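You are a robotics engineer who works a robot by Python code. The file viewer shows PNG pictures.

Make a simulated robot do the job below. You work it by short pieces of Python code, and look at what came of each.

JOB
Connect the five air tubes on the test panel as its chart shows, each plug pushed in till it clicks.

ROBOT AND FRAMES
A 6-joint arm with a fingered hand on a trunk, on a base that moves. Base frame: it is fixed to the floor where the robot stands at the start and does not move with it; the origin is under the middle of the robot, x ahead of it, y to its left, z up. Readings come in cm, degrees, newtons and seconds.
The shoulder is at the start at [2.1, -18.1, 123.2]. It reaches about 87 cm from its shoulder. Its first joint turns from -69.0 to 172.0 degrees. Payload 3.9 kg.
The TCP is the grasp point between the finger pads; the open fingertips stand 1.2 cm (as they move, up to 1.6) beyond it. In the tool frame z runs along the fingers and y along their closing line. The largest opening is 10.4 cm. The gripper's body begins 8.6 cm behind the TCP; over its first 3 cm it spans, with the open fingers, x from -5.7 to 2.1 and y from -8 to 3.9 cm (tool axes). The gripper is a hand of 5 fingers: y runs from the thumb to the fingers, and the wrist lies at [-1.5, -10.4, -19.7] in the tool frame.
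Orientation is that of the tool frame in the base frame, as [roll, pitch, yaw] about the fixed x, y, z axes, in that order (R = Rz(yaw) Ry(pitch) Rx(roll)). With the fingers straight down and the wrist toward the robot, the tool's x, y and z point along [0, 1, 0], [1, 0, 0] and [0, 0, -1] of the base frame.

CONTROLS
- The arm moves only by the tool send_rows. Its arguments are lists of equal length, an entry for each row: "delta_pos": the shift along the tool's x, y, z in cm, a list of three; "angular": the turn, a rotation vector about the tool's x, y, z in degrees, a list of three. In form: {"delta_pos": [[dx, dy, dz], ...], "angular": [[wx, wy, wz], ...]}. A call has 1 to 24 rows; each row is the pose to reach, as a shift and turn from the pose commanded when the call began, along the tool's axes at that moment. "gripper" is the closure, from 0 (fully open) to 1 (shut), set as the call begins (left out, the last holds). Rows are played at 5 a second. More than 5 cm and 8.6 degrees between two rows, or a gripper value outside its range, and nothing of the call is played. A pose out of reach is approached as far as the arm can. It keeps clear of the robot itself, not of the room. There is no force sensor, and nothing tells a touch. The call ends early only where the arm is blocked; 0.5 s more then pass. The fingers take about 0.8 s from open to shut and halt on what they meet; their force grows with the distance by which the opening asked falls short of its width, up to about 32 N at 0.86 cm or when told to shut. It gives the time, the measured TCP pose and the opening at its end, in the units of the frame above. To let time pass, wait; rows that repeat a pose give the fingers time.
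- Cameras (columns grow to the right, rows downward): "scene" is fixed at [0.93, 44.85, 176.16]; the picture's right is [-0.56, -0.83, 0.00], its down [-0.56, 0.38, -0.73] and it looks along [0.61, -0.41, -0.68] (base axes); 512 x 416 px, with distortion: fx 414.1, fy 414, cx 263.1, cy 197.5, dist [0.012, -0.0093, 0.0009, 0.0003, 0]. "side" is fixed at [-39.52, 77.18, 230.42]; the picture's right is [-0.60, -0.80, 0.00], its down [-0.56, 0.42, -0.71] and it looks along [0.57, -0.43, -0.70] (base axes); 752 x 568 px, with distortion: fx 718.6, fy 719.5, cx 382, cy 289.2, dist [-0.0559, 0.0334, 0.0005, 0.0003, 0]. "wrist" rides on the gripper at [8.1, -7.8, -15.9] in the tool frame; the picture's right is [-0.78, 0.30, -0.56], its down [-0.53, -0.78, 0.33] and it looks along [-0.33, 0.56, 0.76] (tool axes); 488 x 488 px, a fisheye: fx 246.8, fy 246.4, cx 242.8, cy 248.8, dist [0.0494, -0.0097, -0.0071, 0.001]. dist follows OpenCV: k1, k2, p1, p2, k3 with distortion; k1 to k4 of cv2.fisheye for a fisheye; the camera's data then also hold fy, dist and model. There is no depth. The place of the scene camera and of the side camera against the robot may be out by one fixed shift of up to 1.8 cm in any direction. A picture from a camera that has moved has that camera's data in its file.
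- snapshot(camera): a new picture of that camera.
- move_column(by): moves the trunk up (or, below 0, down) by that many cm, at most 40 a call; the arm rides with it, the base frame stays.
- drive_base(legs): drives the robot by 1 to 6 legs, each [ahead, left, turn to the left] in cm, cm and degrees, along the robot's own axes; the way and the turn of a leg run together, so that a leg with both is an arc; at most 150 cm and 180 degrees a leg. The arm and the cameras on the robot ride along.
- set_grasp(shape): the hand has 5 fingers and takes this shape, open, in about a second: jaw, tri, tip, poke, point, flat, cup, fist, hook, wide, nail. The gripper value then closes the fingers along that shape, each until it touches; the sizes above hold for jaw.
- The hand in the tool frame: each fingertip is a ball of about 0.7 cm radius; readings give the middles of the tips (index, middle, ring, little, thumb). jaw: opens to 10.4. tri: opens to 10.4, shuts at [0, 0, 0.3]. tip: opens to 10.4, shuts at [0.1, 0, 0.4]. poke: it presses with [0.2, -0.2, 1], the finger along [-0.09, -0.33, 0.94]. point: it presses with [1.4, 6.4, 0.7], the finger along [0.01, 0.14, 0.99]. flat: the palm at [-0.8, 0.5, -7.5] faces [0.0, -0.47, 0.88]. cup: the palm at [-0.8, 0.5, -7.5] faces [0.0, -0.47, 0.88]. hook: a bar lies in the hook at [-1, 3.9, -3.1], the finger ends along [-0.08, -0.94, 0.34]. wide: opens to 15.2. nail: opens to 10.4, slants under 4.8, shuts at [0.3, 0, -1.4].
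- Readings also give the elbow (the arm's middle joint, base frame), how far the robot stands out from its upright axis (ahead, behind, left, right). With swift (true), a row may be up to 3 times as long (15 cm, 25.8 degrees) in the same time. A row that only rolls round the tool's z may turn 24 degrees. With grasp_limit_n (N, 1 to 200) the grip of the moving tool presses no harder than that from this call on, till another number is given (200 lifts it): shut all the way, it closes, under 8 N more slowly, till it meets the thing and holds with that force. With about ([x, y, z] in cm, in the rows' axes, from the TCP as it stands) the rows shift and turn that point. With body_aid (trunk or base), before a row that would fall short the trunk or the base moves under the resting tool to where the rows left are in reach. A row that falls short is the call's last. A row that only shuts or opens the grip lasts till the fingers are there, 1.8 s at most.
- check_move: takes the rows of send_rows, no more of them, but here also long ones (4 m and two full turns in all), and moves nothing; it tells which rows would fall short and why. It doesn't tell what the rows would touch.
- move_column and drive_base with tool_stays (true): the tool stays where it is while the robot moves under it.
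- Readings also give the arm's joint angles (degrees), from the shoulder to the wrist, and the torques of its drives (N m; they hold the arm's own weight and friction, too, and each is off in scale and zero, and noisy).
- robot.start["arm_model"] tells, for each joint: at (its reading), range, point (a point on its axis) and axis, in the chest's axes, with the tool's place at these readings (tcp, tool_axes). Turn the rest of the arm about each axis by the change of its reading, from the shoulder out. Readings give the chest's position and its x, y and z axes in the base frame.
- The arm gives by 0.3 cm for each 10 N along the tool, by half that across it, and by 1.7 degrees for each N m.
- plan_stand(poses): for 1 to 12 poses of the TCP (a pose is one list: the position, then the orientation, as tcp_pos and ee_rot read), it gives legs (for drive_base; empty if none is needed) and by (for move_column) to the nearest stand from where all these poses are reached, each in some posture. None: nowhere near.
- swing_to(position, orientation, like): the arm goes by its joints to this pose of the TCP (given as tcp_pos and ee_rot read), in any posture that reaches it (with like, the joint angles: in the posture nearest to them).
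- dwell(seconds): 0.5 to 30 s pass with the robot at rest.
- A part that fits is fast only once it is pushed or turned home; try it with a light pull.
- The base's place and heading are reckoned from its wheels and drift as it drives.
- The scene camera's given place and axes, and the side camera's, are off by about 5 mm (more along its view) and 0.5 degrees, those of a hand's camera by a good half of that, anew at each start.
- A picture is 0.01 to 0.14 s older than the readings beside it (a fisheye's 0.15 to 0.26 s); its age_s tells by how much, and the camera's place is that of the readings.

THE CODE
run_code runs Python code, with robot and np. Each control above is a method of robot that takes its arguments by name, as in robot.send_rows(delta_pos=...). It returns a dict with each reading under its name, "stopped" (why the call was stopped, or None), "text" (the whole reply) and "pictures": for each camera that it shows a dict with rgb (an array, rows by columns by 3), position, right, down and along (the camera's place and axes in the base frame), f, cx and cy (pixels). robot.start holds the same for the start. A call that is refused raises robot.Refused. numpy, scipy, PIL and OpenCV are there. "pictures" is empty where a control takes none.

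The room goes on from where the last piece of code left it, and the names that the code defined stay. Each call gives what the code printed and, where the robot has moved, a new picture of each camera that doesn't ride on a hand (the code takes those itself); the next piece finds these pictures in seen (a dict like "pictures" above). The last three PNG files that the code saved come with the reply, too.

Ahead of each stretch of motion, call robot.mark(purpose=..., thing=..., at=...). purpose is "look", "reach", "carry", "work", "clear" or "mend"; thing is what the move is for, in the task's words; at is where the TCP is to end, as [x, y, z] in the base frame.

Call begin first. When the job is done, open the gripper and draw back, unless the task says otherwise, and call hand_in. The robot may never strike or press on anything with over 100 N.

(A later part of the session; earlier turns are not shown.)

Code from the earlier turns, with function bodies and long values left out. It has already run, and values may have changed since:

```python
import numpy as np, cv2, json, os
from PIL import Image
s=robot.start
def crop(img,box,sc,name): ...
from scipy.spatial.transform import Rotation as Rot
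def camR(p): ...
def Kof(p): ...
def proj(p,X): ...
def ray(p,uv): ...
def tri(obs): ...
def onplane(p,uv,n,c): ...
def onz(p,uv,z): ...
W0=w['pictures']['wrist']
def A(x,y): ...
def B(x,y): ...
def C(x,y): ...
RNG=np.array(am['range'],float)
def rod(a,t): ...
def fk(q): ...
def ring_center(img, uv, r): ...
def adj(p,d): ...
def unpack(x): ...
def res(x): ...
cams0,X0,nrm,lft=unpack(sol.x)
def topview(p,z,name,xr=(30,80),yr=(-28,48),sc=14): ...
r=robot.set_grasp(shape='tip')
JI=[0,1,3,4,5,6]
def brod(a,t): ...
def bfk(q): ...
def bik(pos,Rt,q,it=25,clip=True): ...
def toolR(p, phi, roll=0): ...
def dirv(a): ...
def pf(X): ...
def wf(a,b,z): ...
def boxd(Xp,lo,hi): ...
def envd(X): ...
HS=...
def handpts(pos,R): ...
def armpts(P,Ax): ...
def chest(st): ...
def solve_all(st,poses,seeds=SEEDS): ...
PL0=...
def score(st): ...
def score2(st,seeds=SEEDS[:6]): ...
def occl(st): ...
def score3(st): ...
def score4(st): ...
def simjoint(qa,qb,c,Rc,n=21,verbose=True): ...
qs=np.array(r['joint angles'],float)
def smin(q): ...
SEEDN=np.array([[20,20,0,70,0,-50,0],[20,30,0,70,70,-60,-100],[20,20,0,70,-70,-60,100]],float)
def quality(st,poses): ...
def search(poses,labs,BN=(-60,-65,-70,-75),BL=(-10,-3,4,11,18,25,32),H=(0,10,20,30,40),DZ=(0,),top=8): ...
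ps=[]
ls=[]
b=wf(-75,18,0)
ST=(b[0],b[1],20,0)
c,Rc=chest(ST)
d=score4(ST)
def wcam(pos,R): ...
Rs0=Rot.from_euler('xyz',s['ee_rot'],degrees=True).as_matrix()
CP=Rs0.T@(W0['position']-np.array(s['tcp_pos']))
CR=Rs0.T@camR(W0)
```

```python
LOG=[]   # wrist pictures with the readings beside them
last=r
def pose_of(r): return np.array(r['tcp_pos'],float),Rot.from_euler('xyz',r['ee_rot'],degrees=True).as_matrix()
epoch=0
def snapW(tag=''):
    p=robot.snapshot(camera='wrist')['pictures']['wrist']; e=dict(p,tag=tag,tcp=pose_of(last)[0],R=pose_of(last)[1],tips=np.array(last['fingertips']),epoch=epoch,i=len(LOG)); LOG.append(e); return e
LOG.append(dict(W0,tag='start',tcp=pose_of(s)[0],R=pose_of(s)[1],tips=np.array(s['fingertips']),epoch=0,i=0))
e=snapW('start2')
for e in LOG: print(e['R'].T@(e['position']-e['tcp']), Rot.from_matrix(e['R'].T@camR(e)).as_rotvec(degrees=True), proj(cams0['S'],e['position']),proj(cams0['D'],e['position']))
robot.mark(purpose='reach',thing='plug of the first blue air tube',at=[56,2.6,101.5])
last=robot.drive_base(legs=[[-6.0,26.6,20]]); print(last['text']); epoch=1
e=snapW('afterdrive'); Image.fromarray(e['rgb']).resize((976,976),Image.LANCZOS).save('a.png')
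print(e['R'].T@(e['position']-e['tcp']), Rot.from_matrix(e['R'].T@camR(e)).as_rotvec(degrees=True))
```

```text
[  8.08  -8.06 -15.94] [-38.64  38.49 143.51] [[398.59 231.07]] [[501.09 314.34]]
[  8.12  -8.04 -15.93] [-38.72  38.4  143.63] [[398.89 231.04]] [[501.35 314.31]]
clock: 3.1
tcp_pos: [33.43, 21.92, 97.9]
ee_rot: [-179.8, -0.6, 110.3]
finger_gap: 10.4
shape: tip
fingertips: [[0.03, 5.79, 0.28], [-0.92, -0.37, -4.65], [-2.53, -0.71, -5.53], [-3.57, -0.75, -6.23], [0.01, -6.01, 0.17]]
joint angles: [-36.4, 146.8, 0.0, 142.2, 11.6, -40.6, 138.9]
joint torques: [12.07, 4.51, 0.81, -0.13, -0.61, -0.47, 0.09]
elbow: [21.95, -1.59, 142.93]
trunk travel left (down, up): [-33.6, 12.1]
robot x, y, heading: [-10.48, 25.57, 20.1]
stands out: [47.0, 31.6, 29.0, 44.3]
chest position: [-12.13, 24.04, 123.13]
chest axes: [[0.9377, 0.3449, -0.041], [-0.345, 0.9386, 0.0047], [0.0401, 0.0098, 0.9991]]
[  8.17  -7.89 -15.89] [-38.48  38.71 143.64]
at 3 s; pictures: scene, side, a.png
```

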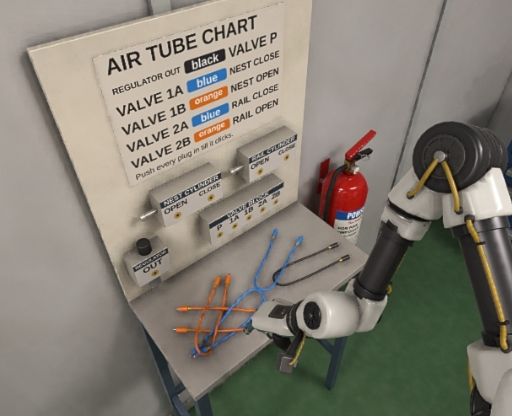

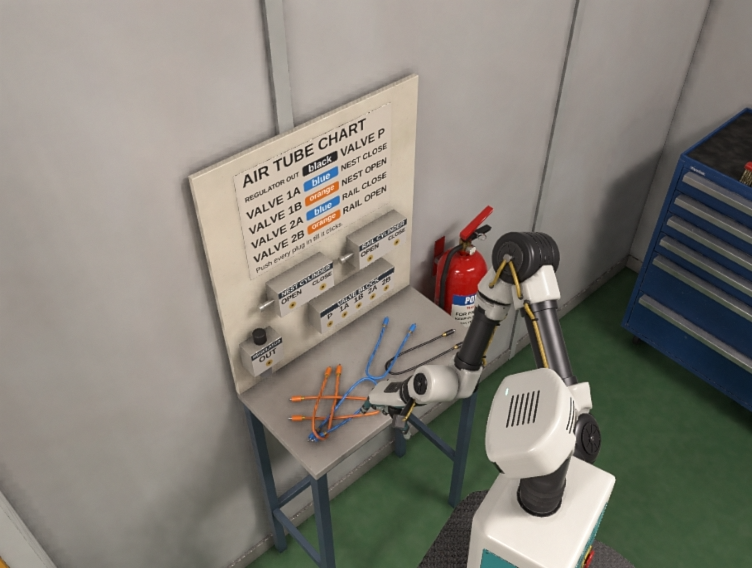

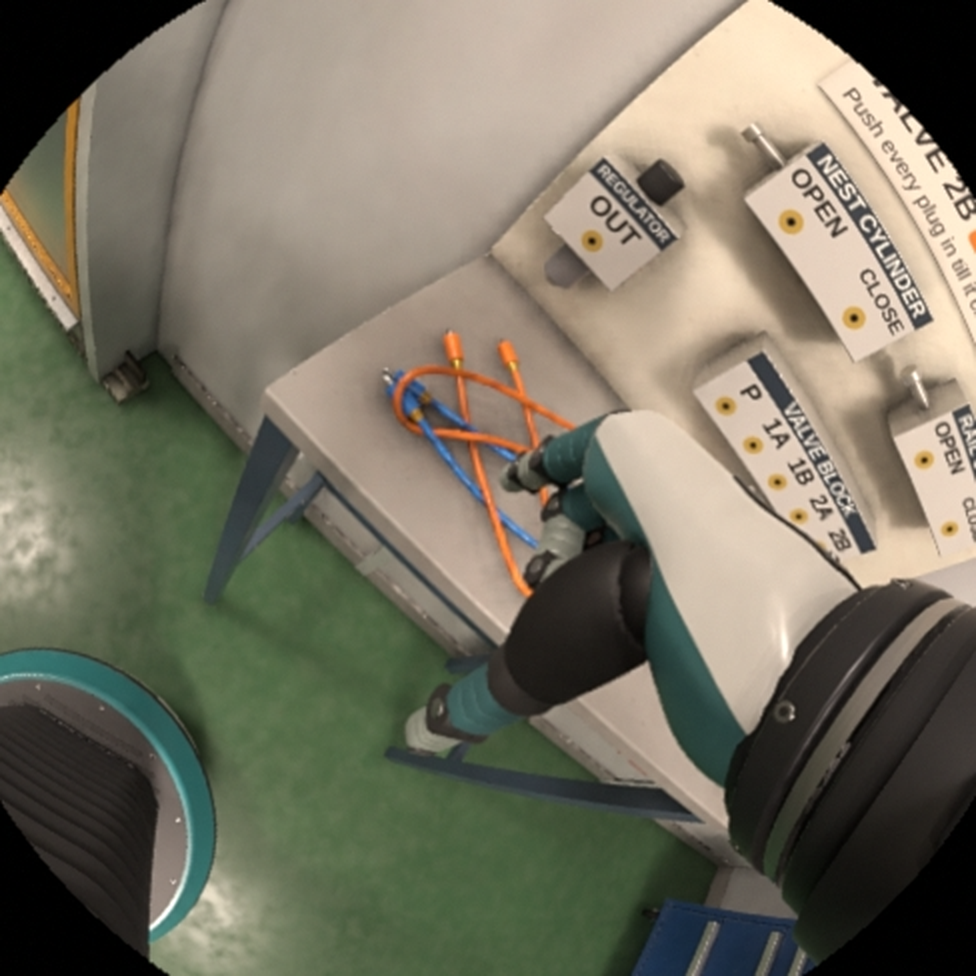

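```python
def curchest(): return np.array(last['chest position'],float),np.array(last['chest axes'],float).T
def eul(R): return Rot.from_matrix(R).as_euler('xyz',degrees=True)
c,Rc=curchest(); U,_,Vt=np.linalg.svd(Rc); Rc=U@Vt
bx,by,bh=last['robot x, y, heading']; ST=(bx,by,bh,0)
Xt=X0['b1']+[-10,6,14]; Rt=toolR(dirv(-42),131)
sc,q=quality(ST,[(Xt,Rt)]); print(sc,q)
print(simjoint(np.array(last['joint angles']),q[0],c,Rc))
ok=simjoint(np.array(last['joint angles']),q[0],c,Rc,verbose=False)[0]>3
if ok:
    robot.mark(purpose='reach',thing='plug of the first blue air tube',at=Xt.tolist())
    last=robot.swing_to(position=Xt.tolist(),orientation=eul(Rt).tolist(),like=q[0].tolist()); print(last['text'],last['stopped']); print(Xt,eul(Rt))
    e=snapW('swing'); Image.fromarray(e['rgb']).resize((976,976),Image.LANCZOS).save('a.png')
    print(e['R'].T@(e['position']-e['tcp']), Rot.from_matrix(e['R'].T@camR(e)).as_rotvec(degrees=True))
```

```text
[28.94] [[ 19.07  32.12   0.   111.    10.86 -71.65 -36.15]]
[33.31 22.1  98.01] 15.3 29.6 0.0 15.1
[ 39.28  19.5  102.36] 18.2 29.8 4.4 17.6
[ 44.17  15.62 106.42] 19.2 30.0 7.8 19.9
[ 47.86  10.87 109.64] 16.6 30.0 10.3 22.0
[ 50.4    5.83 111.61] 15.1 29.5 11.8 23.9
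[ 52.     1.14 112.1 ] 14.0 28.6 12.4 25.6
[ 52.97  -2.52 111.1 ] 13.1 27.3 12.2 26.5
[ 53.64  -4.59 108.9 ] 12.5 25.6 11.2 27.0
[ 54.3   -4.64 105.95] 11.8 23.4 9.0 24.3
[ 55.11  -2.44 102.86] 11.2 20.8 5.3 19.5
[ 56.08   2.06 100.29] 10.0 18.4 0.0 14.4
(np.float64(5.2214368857953986), np.float64(18.354236837128624), np.float64(12.431843159041444), np.float64(98.01010582231277), np.float64(14.409139369330756))
clock: 5.9
tcp_pos: [56.08, 2.64, 100.44]
ee_rot: [179.7, 48.7, 137.9]
finger_gap: 10.4
shape: tip
fingertips: [[0.03, 5.79, 0.28], [-0.92, -0.37, -4.65], [-2.53, -0.71, -5.53], [-3.57, -0.75, -6.23], [0.01, -6.01, 0.17]]
joint angles: [-41.1, 123.3, 0.0, 108.9, -1.2, -36.8, 72.6]
joint torques: [11.78, 8.18, 0.61, -2.22, -0.28, -0.8, 0.09]
elbow: [20.83, -12.23, 134.04]
trunk travel left (down, up): [-33.6, 12.1]
robot x, y, heading: [-10.49, 25.58, 20.1]
stands out: [61.3, 31.6, 29.0, 53.8]
chest position: [-12.06, 24.15, 123.14]
chest axes: [[0.9378, 0.3447, -0.0409], [-0.3449, 0.9386, 0.0036], [0.0397, 0.0107, 0.9992]] None
[ 56.2    2.65 100.51] [180.  49. 138.]
[  8.18  -7.69 -16.05] [-38.7   38.42 143.52]
at 6 s; pictures: scene, side, a.png
```

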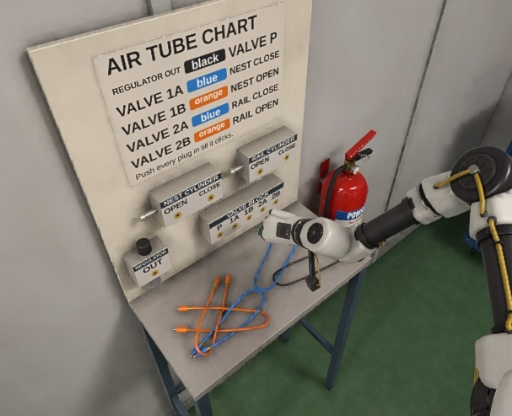

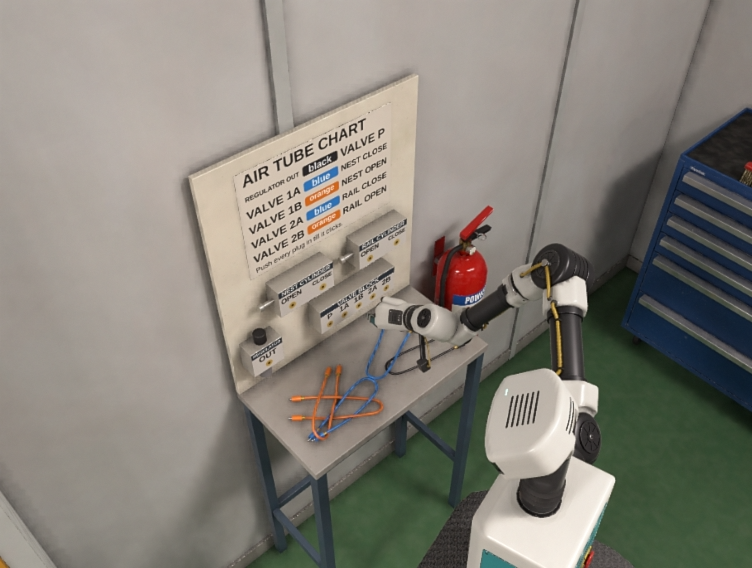

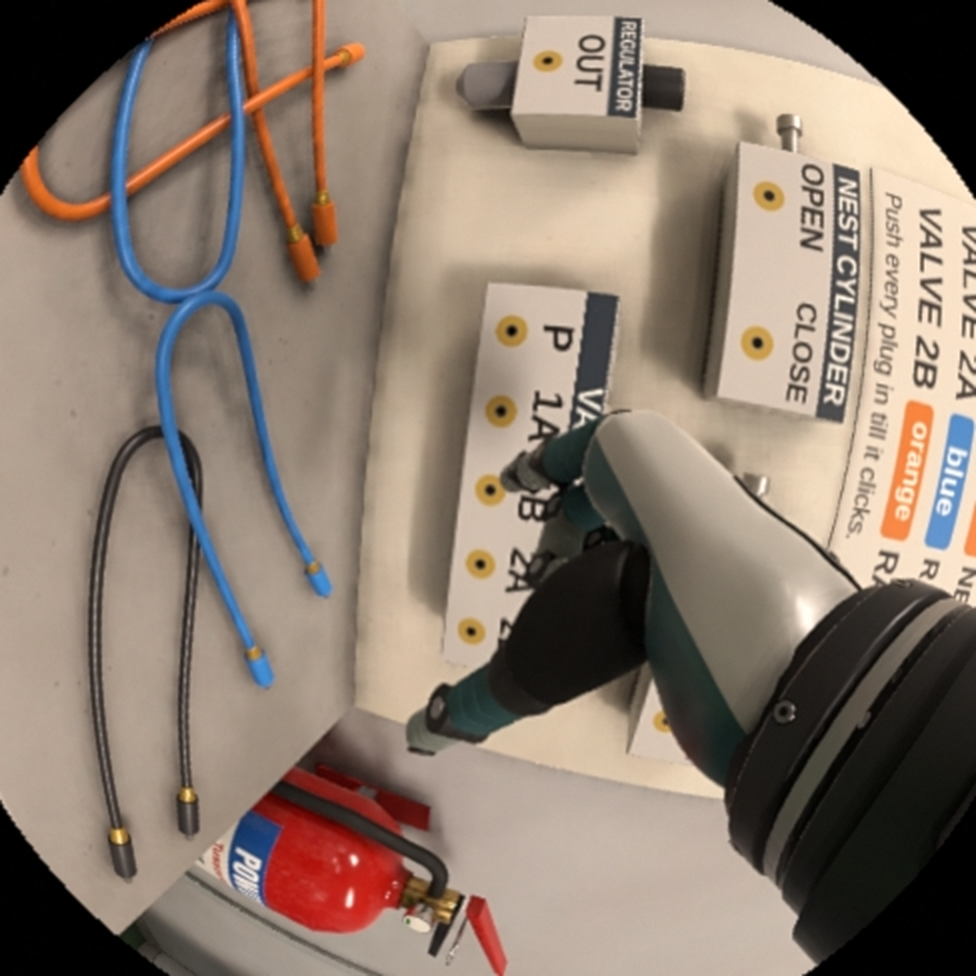

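```python
def curchest():
    Rc=np.array(last['chest axes'],float).T; U,_,Vt=np.linalg.svd(Rc); return np.array(last['chest position'],float),U@Vt
def interp(p0,R0,p1,R1,dp=3.0,da=7.0):
    rv=Rot.from_matrix(R0.T@R1).as_rotvec(); n=int(max(1,np.ceil(np.linalg.norm(p1-p0)/dp),np.ceil(np.degrees(np.linalg.norm(rv))/da)))
    return [(p0+(p1-p0)*t,R0@Rot.from_rotvec(rv*t).as_matrix()) for t in np.arange(1,n+1)/n]
def chain(p0,R0,wps,dp=3.0,da=7.0):
    out=[]
    for p,R in wps: out+=interp(p0,R0,np.array(p,float),R,dp,da); p0,R0=np.array(p,float),R
    return out
def simpath(path,q=None,ch=None,verbose=True):
    c,Rc=ch or curchest(); q=np.array(last['joint angles'] if q is None else q,float)[None]; rows=[]
    for p,R in path:
        qn,e,P,Ax=bik(((p-c)@Rc)[None],(Rc.T@R)[None],q,it=14)
        ap,ar=armpts(P,Ax); hp,hr=handpts(p[None],R[None])
        rows.append(np.r_[qn[0][JI],e[0],(envd(ap@Rc.T+c)-ar).min(),(envd(hp)-hr).min(),smin(qn)[0],np.abs(qn-q).max(),np.minimum(qn-RNG[:,0],RNG[:,1]-qn)[0,JI].min()]); q=qn
    rows=np.array(rows)
    if verbose: print('q_end',np.round(rows[-1,:6]),'err %.2f armclr %.1f handclr %.1f smin %.1f maxstep %.0f margin %.0f'%(rows[:,6].max(),rows[:,7].min(),rows[:,8].min(),rows[:,9].min(),rows[:,10].max(),rows[:,11].min()))
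    return rows,q[0]
CMD=(Xt.copy(),Rt.copy())
def torows(path,cmd=None):
    p0,R0=cmd or CMD
    return dict(delta_pos=[(R0.T@(p-p0)).tolist() for p,R in path],angular=[Rot.from_matrix(R0.T@R).as_rotvec(degrees=True).tolist() for p,R in path])
for k in ('b1','b2','k1','o1','o2'):
    X,a=PL0[k]; Rg=toolR(dirv(a),131)
    print(k); rows,qg=simpath(chain(*CMD,[(X+[-3,2,5],Rg),(X,Rg)]))
    for port in ('2A','RC'):
      for ro in (-30,0,30):
        Ri=toolR(nrm,131,ro); print('   ',port,ro,end=' '); simpath(chain(X,Rg,[(X+[-4,2,5],Rg),(X0[port]-7*nrm,Ri),(X0[port]-1.5*nrm,Ri)]),q=qg)
X,a=PL0['b1']; Rg=toolR(dirv(a),131)
print(robot.check_move(**torows(chain(*CMD,[(X+[-3,2,5],Rg),(X,Rg)])))['text'])
```

```text
b1
q_end [-67. 139.  62. -33. -23. 132.] err 12.33 armclr 11.6 handclr 1.0 smin 3.1 maxstep 8 margin -1
    2A -30 q_end [ -60.  148.   60. -151.  -25. -161.] err 7.31 armclr 7.9 handclr 1.6 smin 1.3 maxstep 349 margin -5
    2A 0 q_end [ -67.  140.   39. -124.  -56. -165.] err 7.31 armclr 7.9 handclr 1.9 smin 2.6 maxstep 354 margin -7
    2A 30 q_end [ -67.  130.   47. -108.  -81. -166.] err 15.45 armclr 10.6 handclr 1.8 smin 3.1 maxstep 354 margin -6
    RC -30 q_end [ -46.  141.   53. -174.  -41. -145.] err 7.31 armclr 13.5 handclr 1.6 smin 0.4 maxstep 350 margin -11
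    RC 0 q_end [ -67.  136.   15. -136.  -75. -144.] err 7.31 armclr 13.5 handclr 1.9 smin 1.6 maxstep 339 margin -3
    RC 30 q_end [ -67.  121.    1.  -66.  -99. -114.] err 35.47 armclr 13.5 handclr 1.8 smin 0.1 maxstep 344 margin -1
b2
q_end [-67. 135.  82.   1. -38. 104.] err 5.75 armclr 10.8 handclr 1.5 smin 7.0 maxstep 5 margin -1
    2A -30 q_end [ -60.  148.   60. -151.  -25. -161.] err 0.81 armclr 7.9 handclr 1.6 smin 0.7 maxstep 338 margin -5
    2A 0 q_end [ -67.  140.   39. -124.  -56. -165.] err 5.48 armclr 7.9 handclr 1.9 smin 2.1 maxstep 356 margin -8
    2A 30 q_end [ -67.  130.   47. -108.  -81. -166.] err 15.45 armclr 10.5 handclr 1.8 smin 3.2 maxstep 353 margin -6
    RC -30 q_end [ -46.  141.   53. -174.  -41. -145.] err 0.81 armclr 10.6 handclr 1.6 smin 1.4 maxstep 350 margin -11
    RC 0 q_end [-61. 126.  40.  42.  64.  16.] err 0.81 armclr 10.6 handclr 2.0 smin 0.5 maxstep 19 margin -1
    RC 30 q_end [ -67.  121.    1.  -66.  -99. -114.] err 35.47 armclr 10.6 handclr 1.8 smin 0.1 maxstep 293 margin -4
k1
q_end [-67. 135.  92.  35. -55.  98.] err 3.07 armclr 10.3 handclr 1.5 smin 7.7 maxstep 6 margin -1
    2A -30 q_end [-58. 136.  77.  53.  15. -18.] err 3.20 armclr 9.7 handclr 1.6 smin 0.2 maxstep 51 margin 0
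    2A 0 q_end [ -67.  140.   39. -124.  -56. -165.] err 5.48 armclr 7.9 handclr 1.9 smin 1.4 maxstep 354 margin -7
    2A 30 q_end [ -67.  130.   47. -108.  -81. -166.] err 15.45 armclr 10.4 handclr 1.8 smin 2.4 maxstep 354 margin -5
    RC -30 q_end [ -46.  141.   53. -174.  -41. -145.] err 0.00 armclr 10.6 handclr 1.6 smin 1.5 maxstep 350 margin -11
    RC 0 q_end [  70.   48.   46.   71.  -88. -116.] err 13.45 armclr 10.6 handclr 2.0 smin 0.0 maxstep 55 margin 0
    RC 30 q_end [ 106.   52.    1. -110.   88.   21.] err 25.17 armclr 10.6 handclr 1.8 smin 0.1 maxstep 98 margin -1
o1
q_end [-67. 148.  90.  21. -46. 111.] err 21.89 armclr 11.0 handclr 1.5 smin 7.9 maxstep 10 margin -1
    2A -30 q_end [ -60.  148.   60. -151.  -25. -161.] err 21.69 armclr 7.9 handclr 1.6 smin 0.7 maxstep 342 margin -1
    2A 0 q_end [ -67.  140.   39. -124.  -56. -165.] err 21.69 armclr 7.9 handclr 1.9 smin 3.0 maxstep 351 margin -7
    2A 30 q_end [ -67.  130.   47. -108.  -81. -166.] err 21.69 armclr 10.6 handclr 1.8 smin 4.2 maxstep 351 margin -6
    RC -30 q_end [ -46.  141.   53. -174.  -41. -145.] err 21.69 armclr 11.0 handclr 1.6 smin 0.9 maxstep 350 margin -11
    RC 0 q_end [ -67.  136.   15. -136.  -75. -144.] err 21.69 armclr 11.0 handclr 2.0 smin 1.4 maxstep 325 margin -2
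    RC 30 q_end [ -67.  121.    1.  -66.  -99. -114.] err 35.47 armclr 11.0 handclr 1.8 smin 0.1 maxstep 342 margin -4
o2
q_end [-67. 148.  88.  -3. -42. 113.] err 11.28 armclr 11.3 handclr 1.5 smin 7.5 maxstep 8 margin -1
    2A -30 q_end [ -60.  148.   60. -151.  -25. -161.] err 10.56 armclr 7.9 handclr 1.6 smin 1.0 maxstep 339 margin -2
    2A 0 q_end [ -67.  140.   39. -124.  -56. -165.] err 10.56 armclr 7.9 handclr 1.9 smin 3.2 maxstep 348 margin -8
    2A 30 q_end [ -67.  130.   47. -108.  -81. -166.] err 15.45 armclr 10.6 handclr 1.8 smin 4.2 maxstep 351 margin -8
    RC -30 q_end [ -46.  141.   53. -174.  -41. -145.] err 10.56 armclr 11.4 handclr 1.6 smin 0.7 maxstep 350 margin -11
    RC 0 q_end [ -67.  136.   15. -136.  -75. -144.] err 10.56 armclr 11.4 handclr 2.0 smin 1.6 maxstep 334 margin -1
    RC 30 q_end [ -67.  121.    1.  -66.  -99. -114.] err 35.47 armclr 11.4 handclr 1.8 smin 0.1 maxstep 344 margin -3
would fall short: row 6, 7, 8 (row 6: joint 1 at its end (1 is at the shoulder); short by 1.3 cm and 0.0 degrees; another posture of the arm reaches the last pose; with body_aid the robot looks for a place from which the rows are in reach)
fingertips at the last pose, as now bent (base frame): [[70.5, 0.6, 86.4], [63.8, -1.5, 90.3], [63.9, -2.0, 92.0], [64.0, -2.2, 93.3], [62.0, -7.6, 86.4]]
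at 6 s; pictures: scene, side
```

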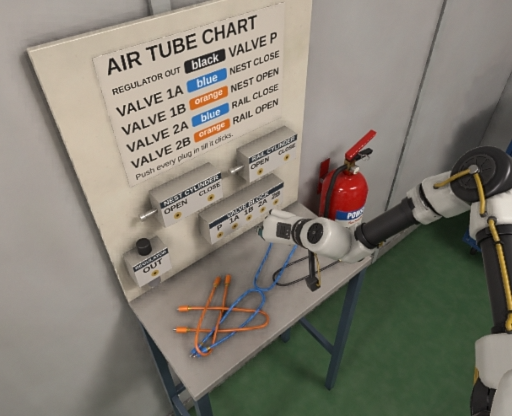

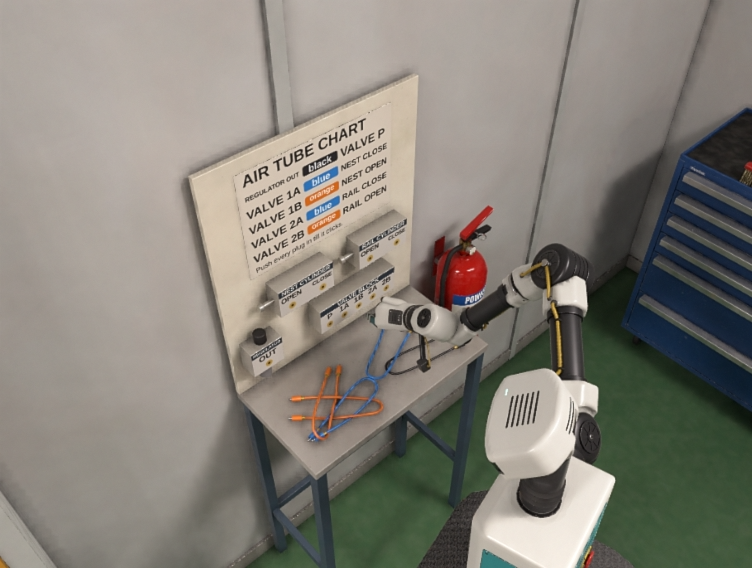

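```python
c,Rc=curchest(); qc=np.array(last['joint angles'],float)
X,a=PL0['b1']
for aa,off in ((-46,[-8,4,10]),(-46,[-7,4,7]),(-46,[-6,5,5]),(-50,[-7,8,7]),(-55,[-8,10,8])):
    R=toolR(dirv(aa),131); q,ok,cl,bd,mar=solve_all(ST,[(X+off,R)])
    seen_=[]
    for i in range(q.shape[1]):
        if ok[0,i] and not any(np.abs(q[0,i]-z).max()<3 for z in seen_):
            seen_.append(q[0,i]); print(aa,off,np.round(q[0,i]),np.round(simjoint(qc,q[0,i],c,Rc,verbose=False),1))
R=toolR(dirv(-46),131); sc,q=quality(ST,[(X+[-7,4,7],R)]); simjoint(qc,q[0],c,Rc)
```

```text
-46 [-8, 4, 10] [ 19.  30.   0. 102.   6. -64. -35.] [ 3.3 15.5 17.4 96.3 13.4]
-46 [-8, 4, 10] [  19.   51.    0.   95. -153.   57.  146.] [ 3.3 19.4  8.  96.3 23. ]
-46 [-7, 4, 7] [ 19.  28.   0.  97.   5. -59. -36.] [ 1.5 13.  19.  93.3 12.3]
-46 [-7, 4, 7] [  19.   48.    0.   91. -155.   53.  144.] [ 1.5 16.4  6.9 93.3 21.5]
-46 [-6, 5, 5] [ 20.  25.   0.  92.   2. -56. -37.] [-0.5 11.2 20.4 91.3 10.9]
-46 [-6, 5, 5] [  21.   44.    0.   87. -158.   51.  141.] [-0.5 14.5  6.5 91.3 19.8]
-50 [-7, 8, 7] [ 23.  18.   0.  95.  -7. -62. -35.] [ 1.3 12.  20.  93.2  8.3]
-50 [-7, 8, 7] [  23.   39.    0.   93. -167.   61.  147.] [ 1.5 16.4  7.2 93.3 18. ]
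-50 [-7, 8, 7] [-59. 140.   0.  96.   0. -41.  97.] [ 1.5 15.   0.9 93.3 23.8]
-55 [-8, 10, 8] [ 25.  12.   0.  95. -16. -66. -32.] [ 2.1 11.7 20.1 93.9  6.4]
-55 [-8, 10, 8] [  25.   34.    0.   98. -175.   69.  150.] [ 1.8 16.6  8.3 93.7 16. ]
-55 [-8, 10, 8] [-58. 146.   0. 101.  11. -46.  96.] [ 2.5 16.   0.8 94.3 22.8]
[ 56.11   2.89 100.7 ] 9.9 21.0 0.0 26.9
[ 57.41  -2.34 103.77] 9.3 21.7 6.2 28.7
[ 57.76  -7.23 105.61] 9.0 21.7 11.4 30.3
[ 57.48 -11.39 106.13] 9.4 21.1 15.3 31.3
[ 56.89 -14.48 105.4 ] 10.1 20.0 17.9 31.3
[ 56.32 -16.2  103.66] 10.5 18.5 19.0 30.1
[ 56.02 -16.33 101.22] 9.8 16.9 18.3 27.9
[ 56.16 -14.73  98.51] 10.5 15.4 16.0 24.8
[ 56.79 -11.39  95.99] 9.5 14.2 12.1 21.0
[57.85 -6.38 94.13] 8.3 13.5 6.7 16.7
[59.16  0.15 93.34] 6.8 13.0 0.0 12.3
at 6 s; pictures: none, as the robot has not moved
```

```python
def selfd(q):
    q=np.atleast_2d(np.array(q,float)); p,R,P,Ax=bfk(q); cam=p+R@HS[0,:3]; W=P[:,4]+Ax[:,4]*20.6
    t=np.clip(((cam-P[:,4])*Ax[:,4]).sum(1),0,20.6); return np.linalg.norm(cam-P[:,4]-t[:,None]*Ax[:,4],axis=1)
for q6 in (-110,-90,-70,-50,-30,0):
    print(q6,np.round(selfd([[0,0,0,90,0,q6,q7] for q7 in range(-170,171,20)])))
print(list(range(-170,171,20)))
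print(robot.plan_stand(poses=[(X0['b1']).tolist()+eul(toolR(dirv(-46),131)).tolist(),(X0['2A']-1.5*nrm).tolist()+eul(toolR(nrm,131,0)).tolist(),(X0['RC']-1.5*nrm).tolist()+eul(toolR(nrm,131,0)).tolist()]))
```

```text
-110 [16. 15. 13. 10.  6.  3.  0.  3.  4.  5.  6.  8. 10. 12. 14. 15. 16. 16.]
-90 [16. 15. 13. 10.  7.  4.  3.  4.  5.  5.  6.  8. 10. 12. 14. 15. 16. 16.]
-70 [16. 16. 14. 12.  9.  7.  6.  5.  5.  5.  6.  8. 10. 12. 14. 15. 16. 16.]
-50 [16. 16. 15. 13. 11.  9.  8.  6.  5.  5.  6.  8. 10. 12. 14. 15. 16. 16.]
-30 [16. 16. 15. 14. 12. 10.  8.  7.  5.  5.  6.  8. 10. 12. 14. 15. 16. 16.]
0 [16. 16. 15. 14. 12. 10.  8.  7.  5.  5.  6.  8. 10. 12. 14. 15. 16. 16.]
[-170, -150, -130, -110, -90, -70, -50, -30, -10, 10, 30, 50, 70, 90, 110, 130, 150, 170]
{'stopped': None, 'text': 'legs: [[7.5, -7.5, 0.0]]\nby: 0.0', 'legs': [[7.5, -7.5, 0.0]], 'by': 0.0, 'pictures': {}}
at 6 s; pictures: scene, side
```

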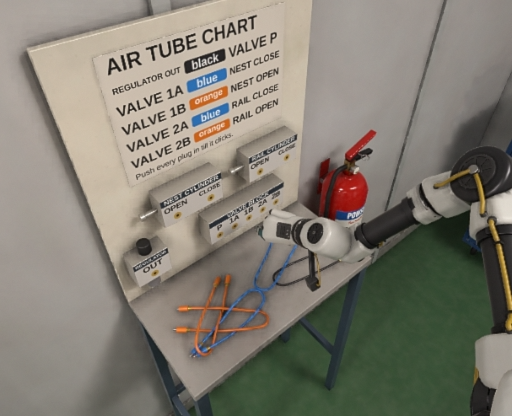

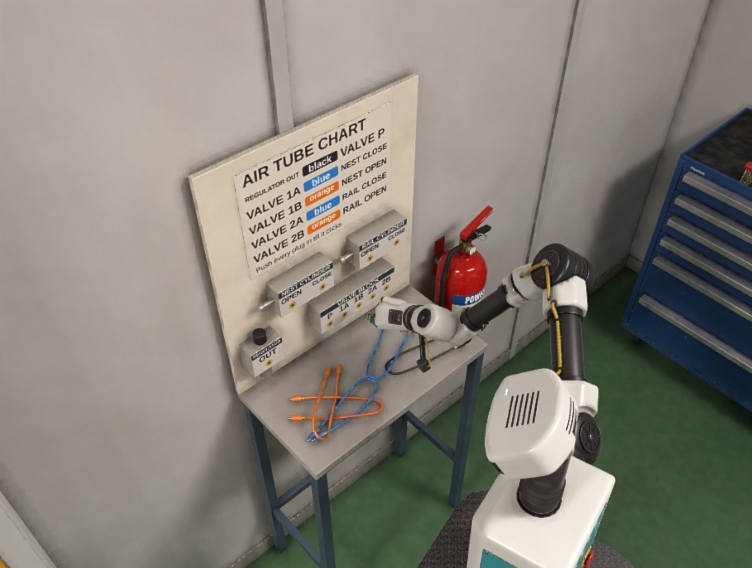

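```python
c,Rc=curchest(); qc=np.array(last['joint angles'],float)
def fkw(q):
    p,R,P,Ax=bfk(np.atleast_2d(q)); return p@Rc.T+c,Rc@R
def probe(qs):
    p,R=fkw(np.vstack([qc,qs])); rows=torows(list(zip(p[1:],R[1:])),(p[0],R[0]))
    return robot.check_move(**rows)['text'].split('\n')[0]
import re
for q6 in (-105,-90,-75,-60,-45,-30,-15):
    qs_=[qc+(np.r_[qc[:5],q6,90]-qc)*t for t in (.25,.5,.75,1)]+[np.r_[qc[:5],q6,q7] for q7 in range(80,-111,-10)]
    t=probe(np.array(qs_)); m=re.search(r'\(row (\d+):',t); print(q6,qs_[int(m.group(1))-1][5:] if m else None,t[:260])
```

```text
-105 [-105. -110.] would fall short: row 24 (row 24: the arm can't take that pose from this posture; short by 0.3 cm and 163.0 degrees; another posture of the arm reaches the last pose; with body_aid the robot looks for a place from which the rows are in reach)
-90 [ -90. -110.] would fall short: row 24 (row 24: the arm can't take that pose from this posture; short by 0.2 cm and 143.0 degrees; another posture of the arm reaches the last pose; with body_aid the robot looks for a place from which the rows are in reach)
-75 [ -75. -110.] would fall short: row 24 (row 24: joint 6 at its end (1 is at the shoulder); short by 0.2 cm and 64.0 degrees; another posture of the arm reaches the last pose; with body_aid the robot looks for a place from which the rows are in reach)
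-60 [ -60. -110.] would fall short: row 24 (row 24: joint 6 at its end (1 is at the shoulder); short by 0.4 cm and 70.0 degrees; another posture of the arm reaches the last pose; with body_aid the robot looks for a place from which the rows are in reach)
-45 [ -45. -110.] would fall short: row 24 (row 24: joint 6 at its end (1 is at the shoulder); short by 0.3 cm and 71.0 degrees; another posture of the arm reaches the last pose; with body_aid the robot looks for a place from which the rows are in reach)
-30 [ -30. -110.] would fall short: row 24 (row 24: joint 6 at its end (1 is at the shoulder); short by 0.2 cm and 68.0 degrees; another posture of the arm reaches the last pose; with body_aid the robot looks for a place from which the rows are in reach)
-15 [ -15. -110.] would fall short: row 24 (row 24: joint 6 at its end (1 is at the shoulder); short by 0.3 cm and 57.0 degrees; another posture of the arm reaches the last pose; with body_aid the robot looks for a place from which the rows are in reach)
at 6 s; pictures: scene, side
```

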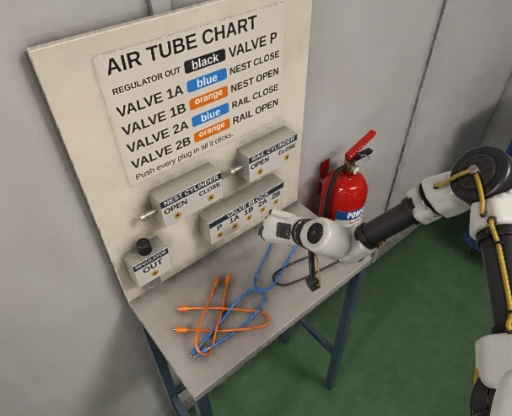

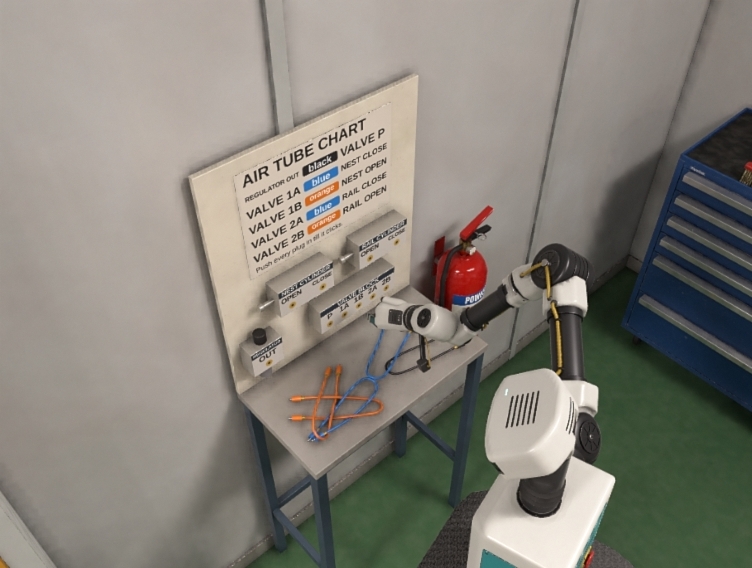

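```python
def overlay(p,box,sc,name,pts3=None,cal=None,radii=None):
    im=np.array(Image.fromarray(p['rgb']).crop(box).resize((int((box[2]-box[0])*sc),int((box[3]-box[1])*sc)),Image.LANCZOS))
    cam=cal or p
    if pts3 is not None:
        uv=proj(cam,pts3)
        for i,(u,v) in enumerate(uv):
            cc=(int(round(((u+.5-box[0])*sc-.5)*4)),int(round(((v+.5-box[1])*sc-.5)*4)))
            rr=2 if radii is None else radii[i]*cam['f']/np.linalg.norm(np.atleast_2d(pts3)[i]-cam['position'])*sc
            cv2.circle(im,cc,int(rr*4),(0,255,0),1,cv2.LINE_AA,2)
    if name: Image.fromarray(im).save(name)
    return im
p,R,P,Ax=bfk(qc[None]); ap,ar=armpts(P,Ax); hp,hr=handpts(*[x[None] for x in pose_of(last)])
allp=np.vstack([ap[0]@Rc.T+c,hp[0]]); allr=np.r_[ar,hr]
overlay(seen['scene'],(245,170,425,300),6,'a.png',allp,cams0['S'],allr)
overlay(seen['side'],(355,260,535,390),6,'b.png',allp,cams0['D'],allr)
for nm,X_,R_ in (('b1',X0['b1'],toolR(dirv(-46),131)),('b2',X0['b2'],toolR(dirv(-63),131)),('2A0',X0['2A']-1.5*nrm,toolR(nrm,131,0)),('2A-30',X0['2A']-1.5*nrm,toolR(nrm,131,-30)),('RC0',X0['RC']-1.5*nrm,toolR(nrm,131,0)),('RC-30',X0['RC']-1.5*nrm,toolR(nrm,131,-30)),('o1',X0['o1'],toolR(dirv(-52),131)),('o2',X0['o2'],toolR(dirv(-40),131)),('k1',X0['k1'],toolR(dirv(-94),131))):
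    q,ok,cl,bd,mar=solve_all(ST,[(X_,R_)]); sl=[]
    for i in range(q.shape[1]):
        if ok[0,i] and not any(np.abs(q[0,i]-z).max()<3 for z in sl): sl.append(q[0,i])
    print(nm,robot.plan_stand(poses=[X_.tolist()+eul(R_).tolist()])['text'].replace('\n',' '),[(np.round(z[JI]).astype(int).tolist(),round(float(selfd(z)[0]),1)) for z in sl])
```

```text
b1 legs: [] by: -10.0 [([29, 26, 67, 8, -40, -45], 7.6), ([30, 40, 58, -148, 34, 121], 14.3)]
b2 legs: [] by: -10.0 [([19, 28, 78, -10, -49, -17], 5.6), ([19, 45, 78, -171, 49, 158], 16.2)]
2A0 legs: [[7.5, -7.5, 0.0]] by: 0.0 [([48, 44, 35, -95, 69, 41], 5.5), ([43, 44, 63, 78, -70, -112], 11.8)]
2A-30 legs: [[7.5, 0.0, 0.0]] by: 0.0 [([44, 43, 55, -126, 69, 51], 5.8), ([42, 34, 75, 41, -78, -112], 11.3), ([-58, 135, 77, 52, 15, -18], 5.7), ([-61, 147, 59, -150, -25, -162], 16.3)]
RC0 legs: [[7.5, -15.0, 0.0]] by: 0.0 [([83, 51, 7, -115, 83, 33], 4.6), ([71, 48, 44, 70, -88, -118], 11.5), ([-63, 126, 38, 43, 66, 16], 5.4)]
RC-30 legs: [[7.5, -7.5, 0.0]] by: 0.0 [([65, 50, 43, -129, 84, 43], 4.2), ([62, 42, 64, 45, -91, -119], 11.5), ([-46, 127, 55, 4, 40, 22], 5.8), ([-47, 140, 52, -174, -42, -146], 15.8)]
o1 legs: [] by: -10.0 [([31, -3, 70, -35, -49, -24], 6.0), ([30, 11, 81, 165, 56, 147], 15.6)]
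o2 legs: [] by: 0.0 [([24, 3, 83, -14, -49, -43], 7.1), ([24, 21, 85, -174, 51, 134], 14.9)]
k1 legs: [] by: 0.0 [([17, 30, 78, -25, -70, 9], 5.2), ([16, 47, 85, 173, 75, -175], 16.5)]
at 6 s; pictures: scene, side, a.png, b.png
```

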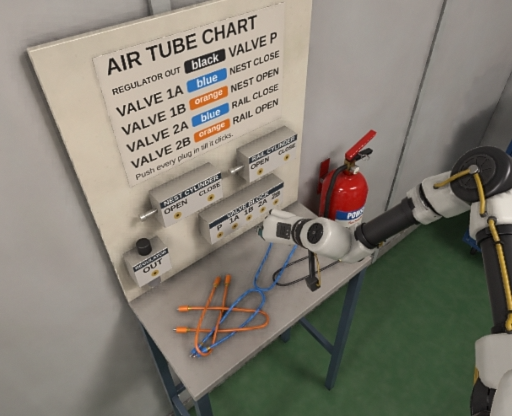

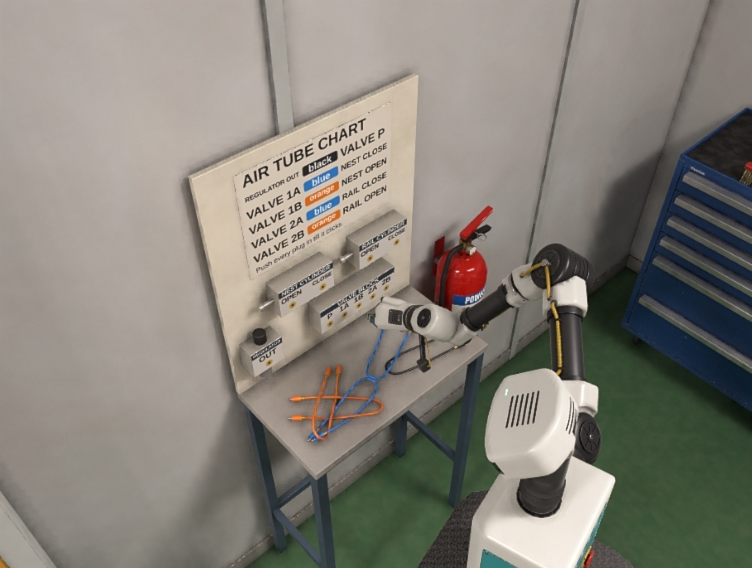

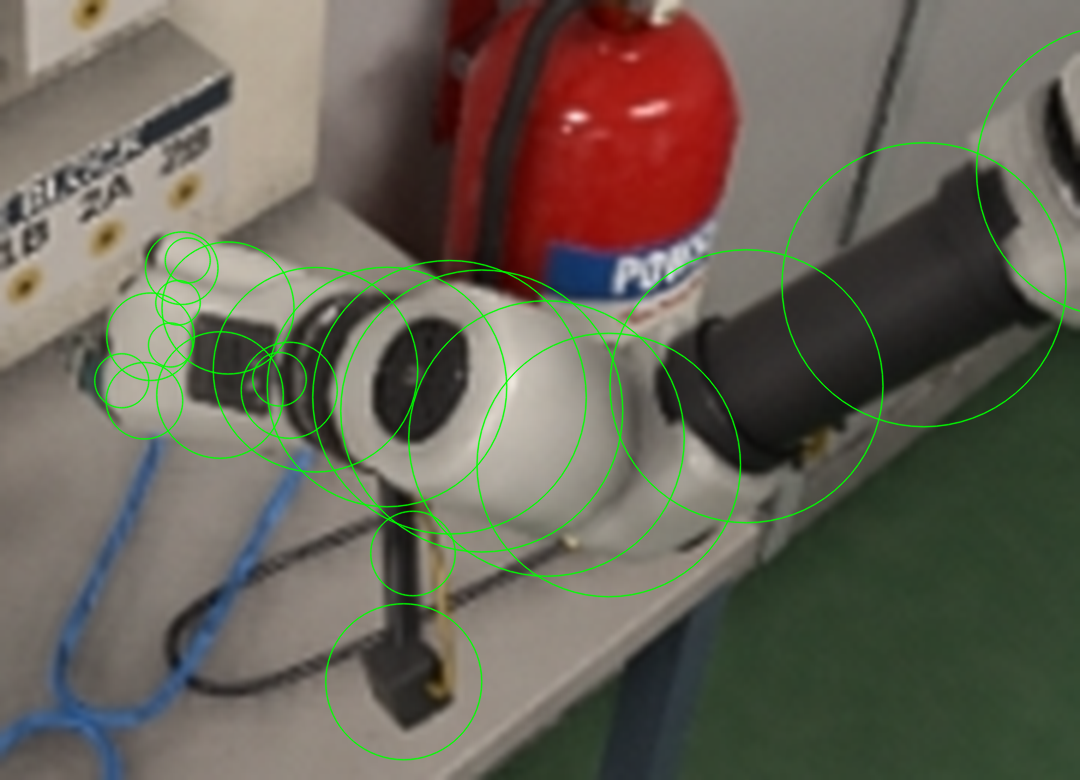

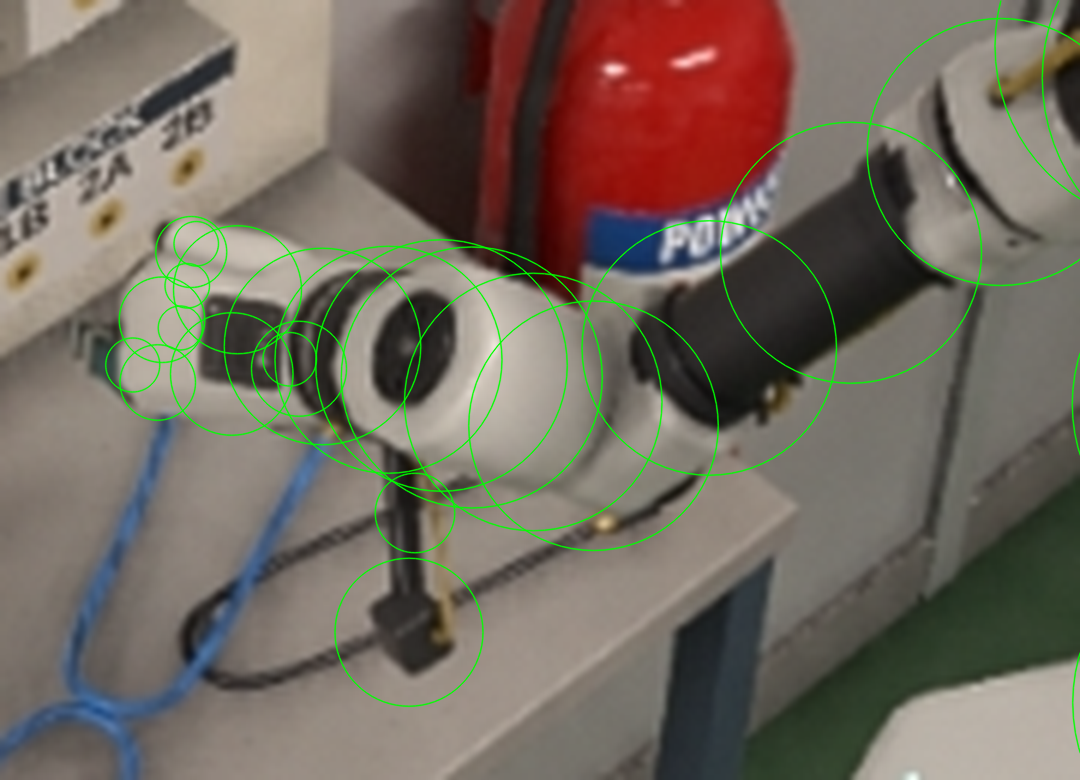

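```python
HS[0]=[8.5,-8.3,-16.7,2.0]; HS[1]=[4,-8.3,-16.7,1.0]; HS[2,3]=3.6
Xt=X0['b1']+[-8,4,10]; Rt=toolR(dirv(-46),131); sc,q=quality(ST,[(Xt,Rt)]); print(q)
robot.mark(purpose='reach',thing='plug of the first blue air tube',at=Xt.tolist())
try:
    last=robot.swing_to(position=Xt.tolist(),orientation=eul(Rt).tolist(),like=[float(round(v,1)) for v in q[0]]); print(last['text'],last['stopped']); CMD=(Xt.copy(),Rt.copy())
    e=snapW('swing2'); Image.fromarray(e['rgb']).resize((976,976),Image.LANCZOS).save('a.png')
    print(e['R'].T@(e['position']-e['tcp']), Rot.from_matrix(e['R'].T@camR(e)).as_rotvec(degrees=True))
except robot.Refused as ex: print('refused',ex)
```

```text
[[ 18.83  30.15   0.   102.25   6.37 -64.39 -34.74]]
clock: 10.2
tcp_pos: [58.19, 0.61, 96.46]
ee_rot: [179.9, 48.6, 134.0]
finger_gap: 10.4
shape: tip
fingertips: [[0.03, 5.79, 0.28], [-0.92, -0.37, -4.65], [-2.53, -0.71, -5.53], [-3.57, -0.75, -6.23], [0.01, -6.01, 0.17]]
joint angles: [19.5, 28.9, 0.0, 102.3, 5.6, -65.1, -35.3]
joint torques: [12.73, 6.93, 0.75, 6.57, -1.15, 0.69, 0.13]
elbow: [13.82, -2.47, 96.51]
trunk travel left (down, up): [-33.6, 12.1]
robot x, y, heading: [-10.49, 25.58, 20.1]
stands out: [62.6, 31.6, 29.0, 50.6]
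chest position: [-12.09, 24.17, 123.35]
chest axes: [[0.9379, 0.3447, -0.0399], [-0.3449, 0.9386, 0.0032], [0.0385, 0.0107, 0.9992]] None
[  8.16  -7.83 -15.96] [-38.77  38.45 143.59]
at 10 s; pictures: scene, side, a.png
```

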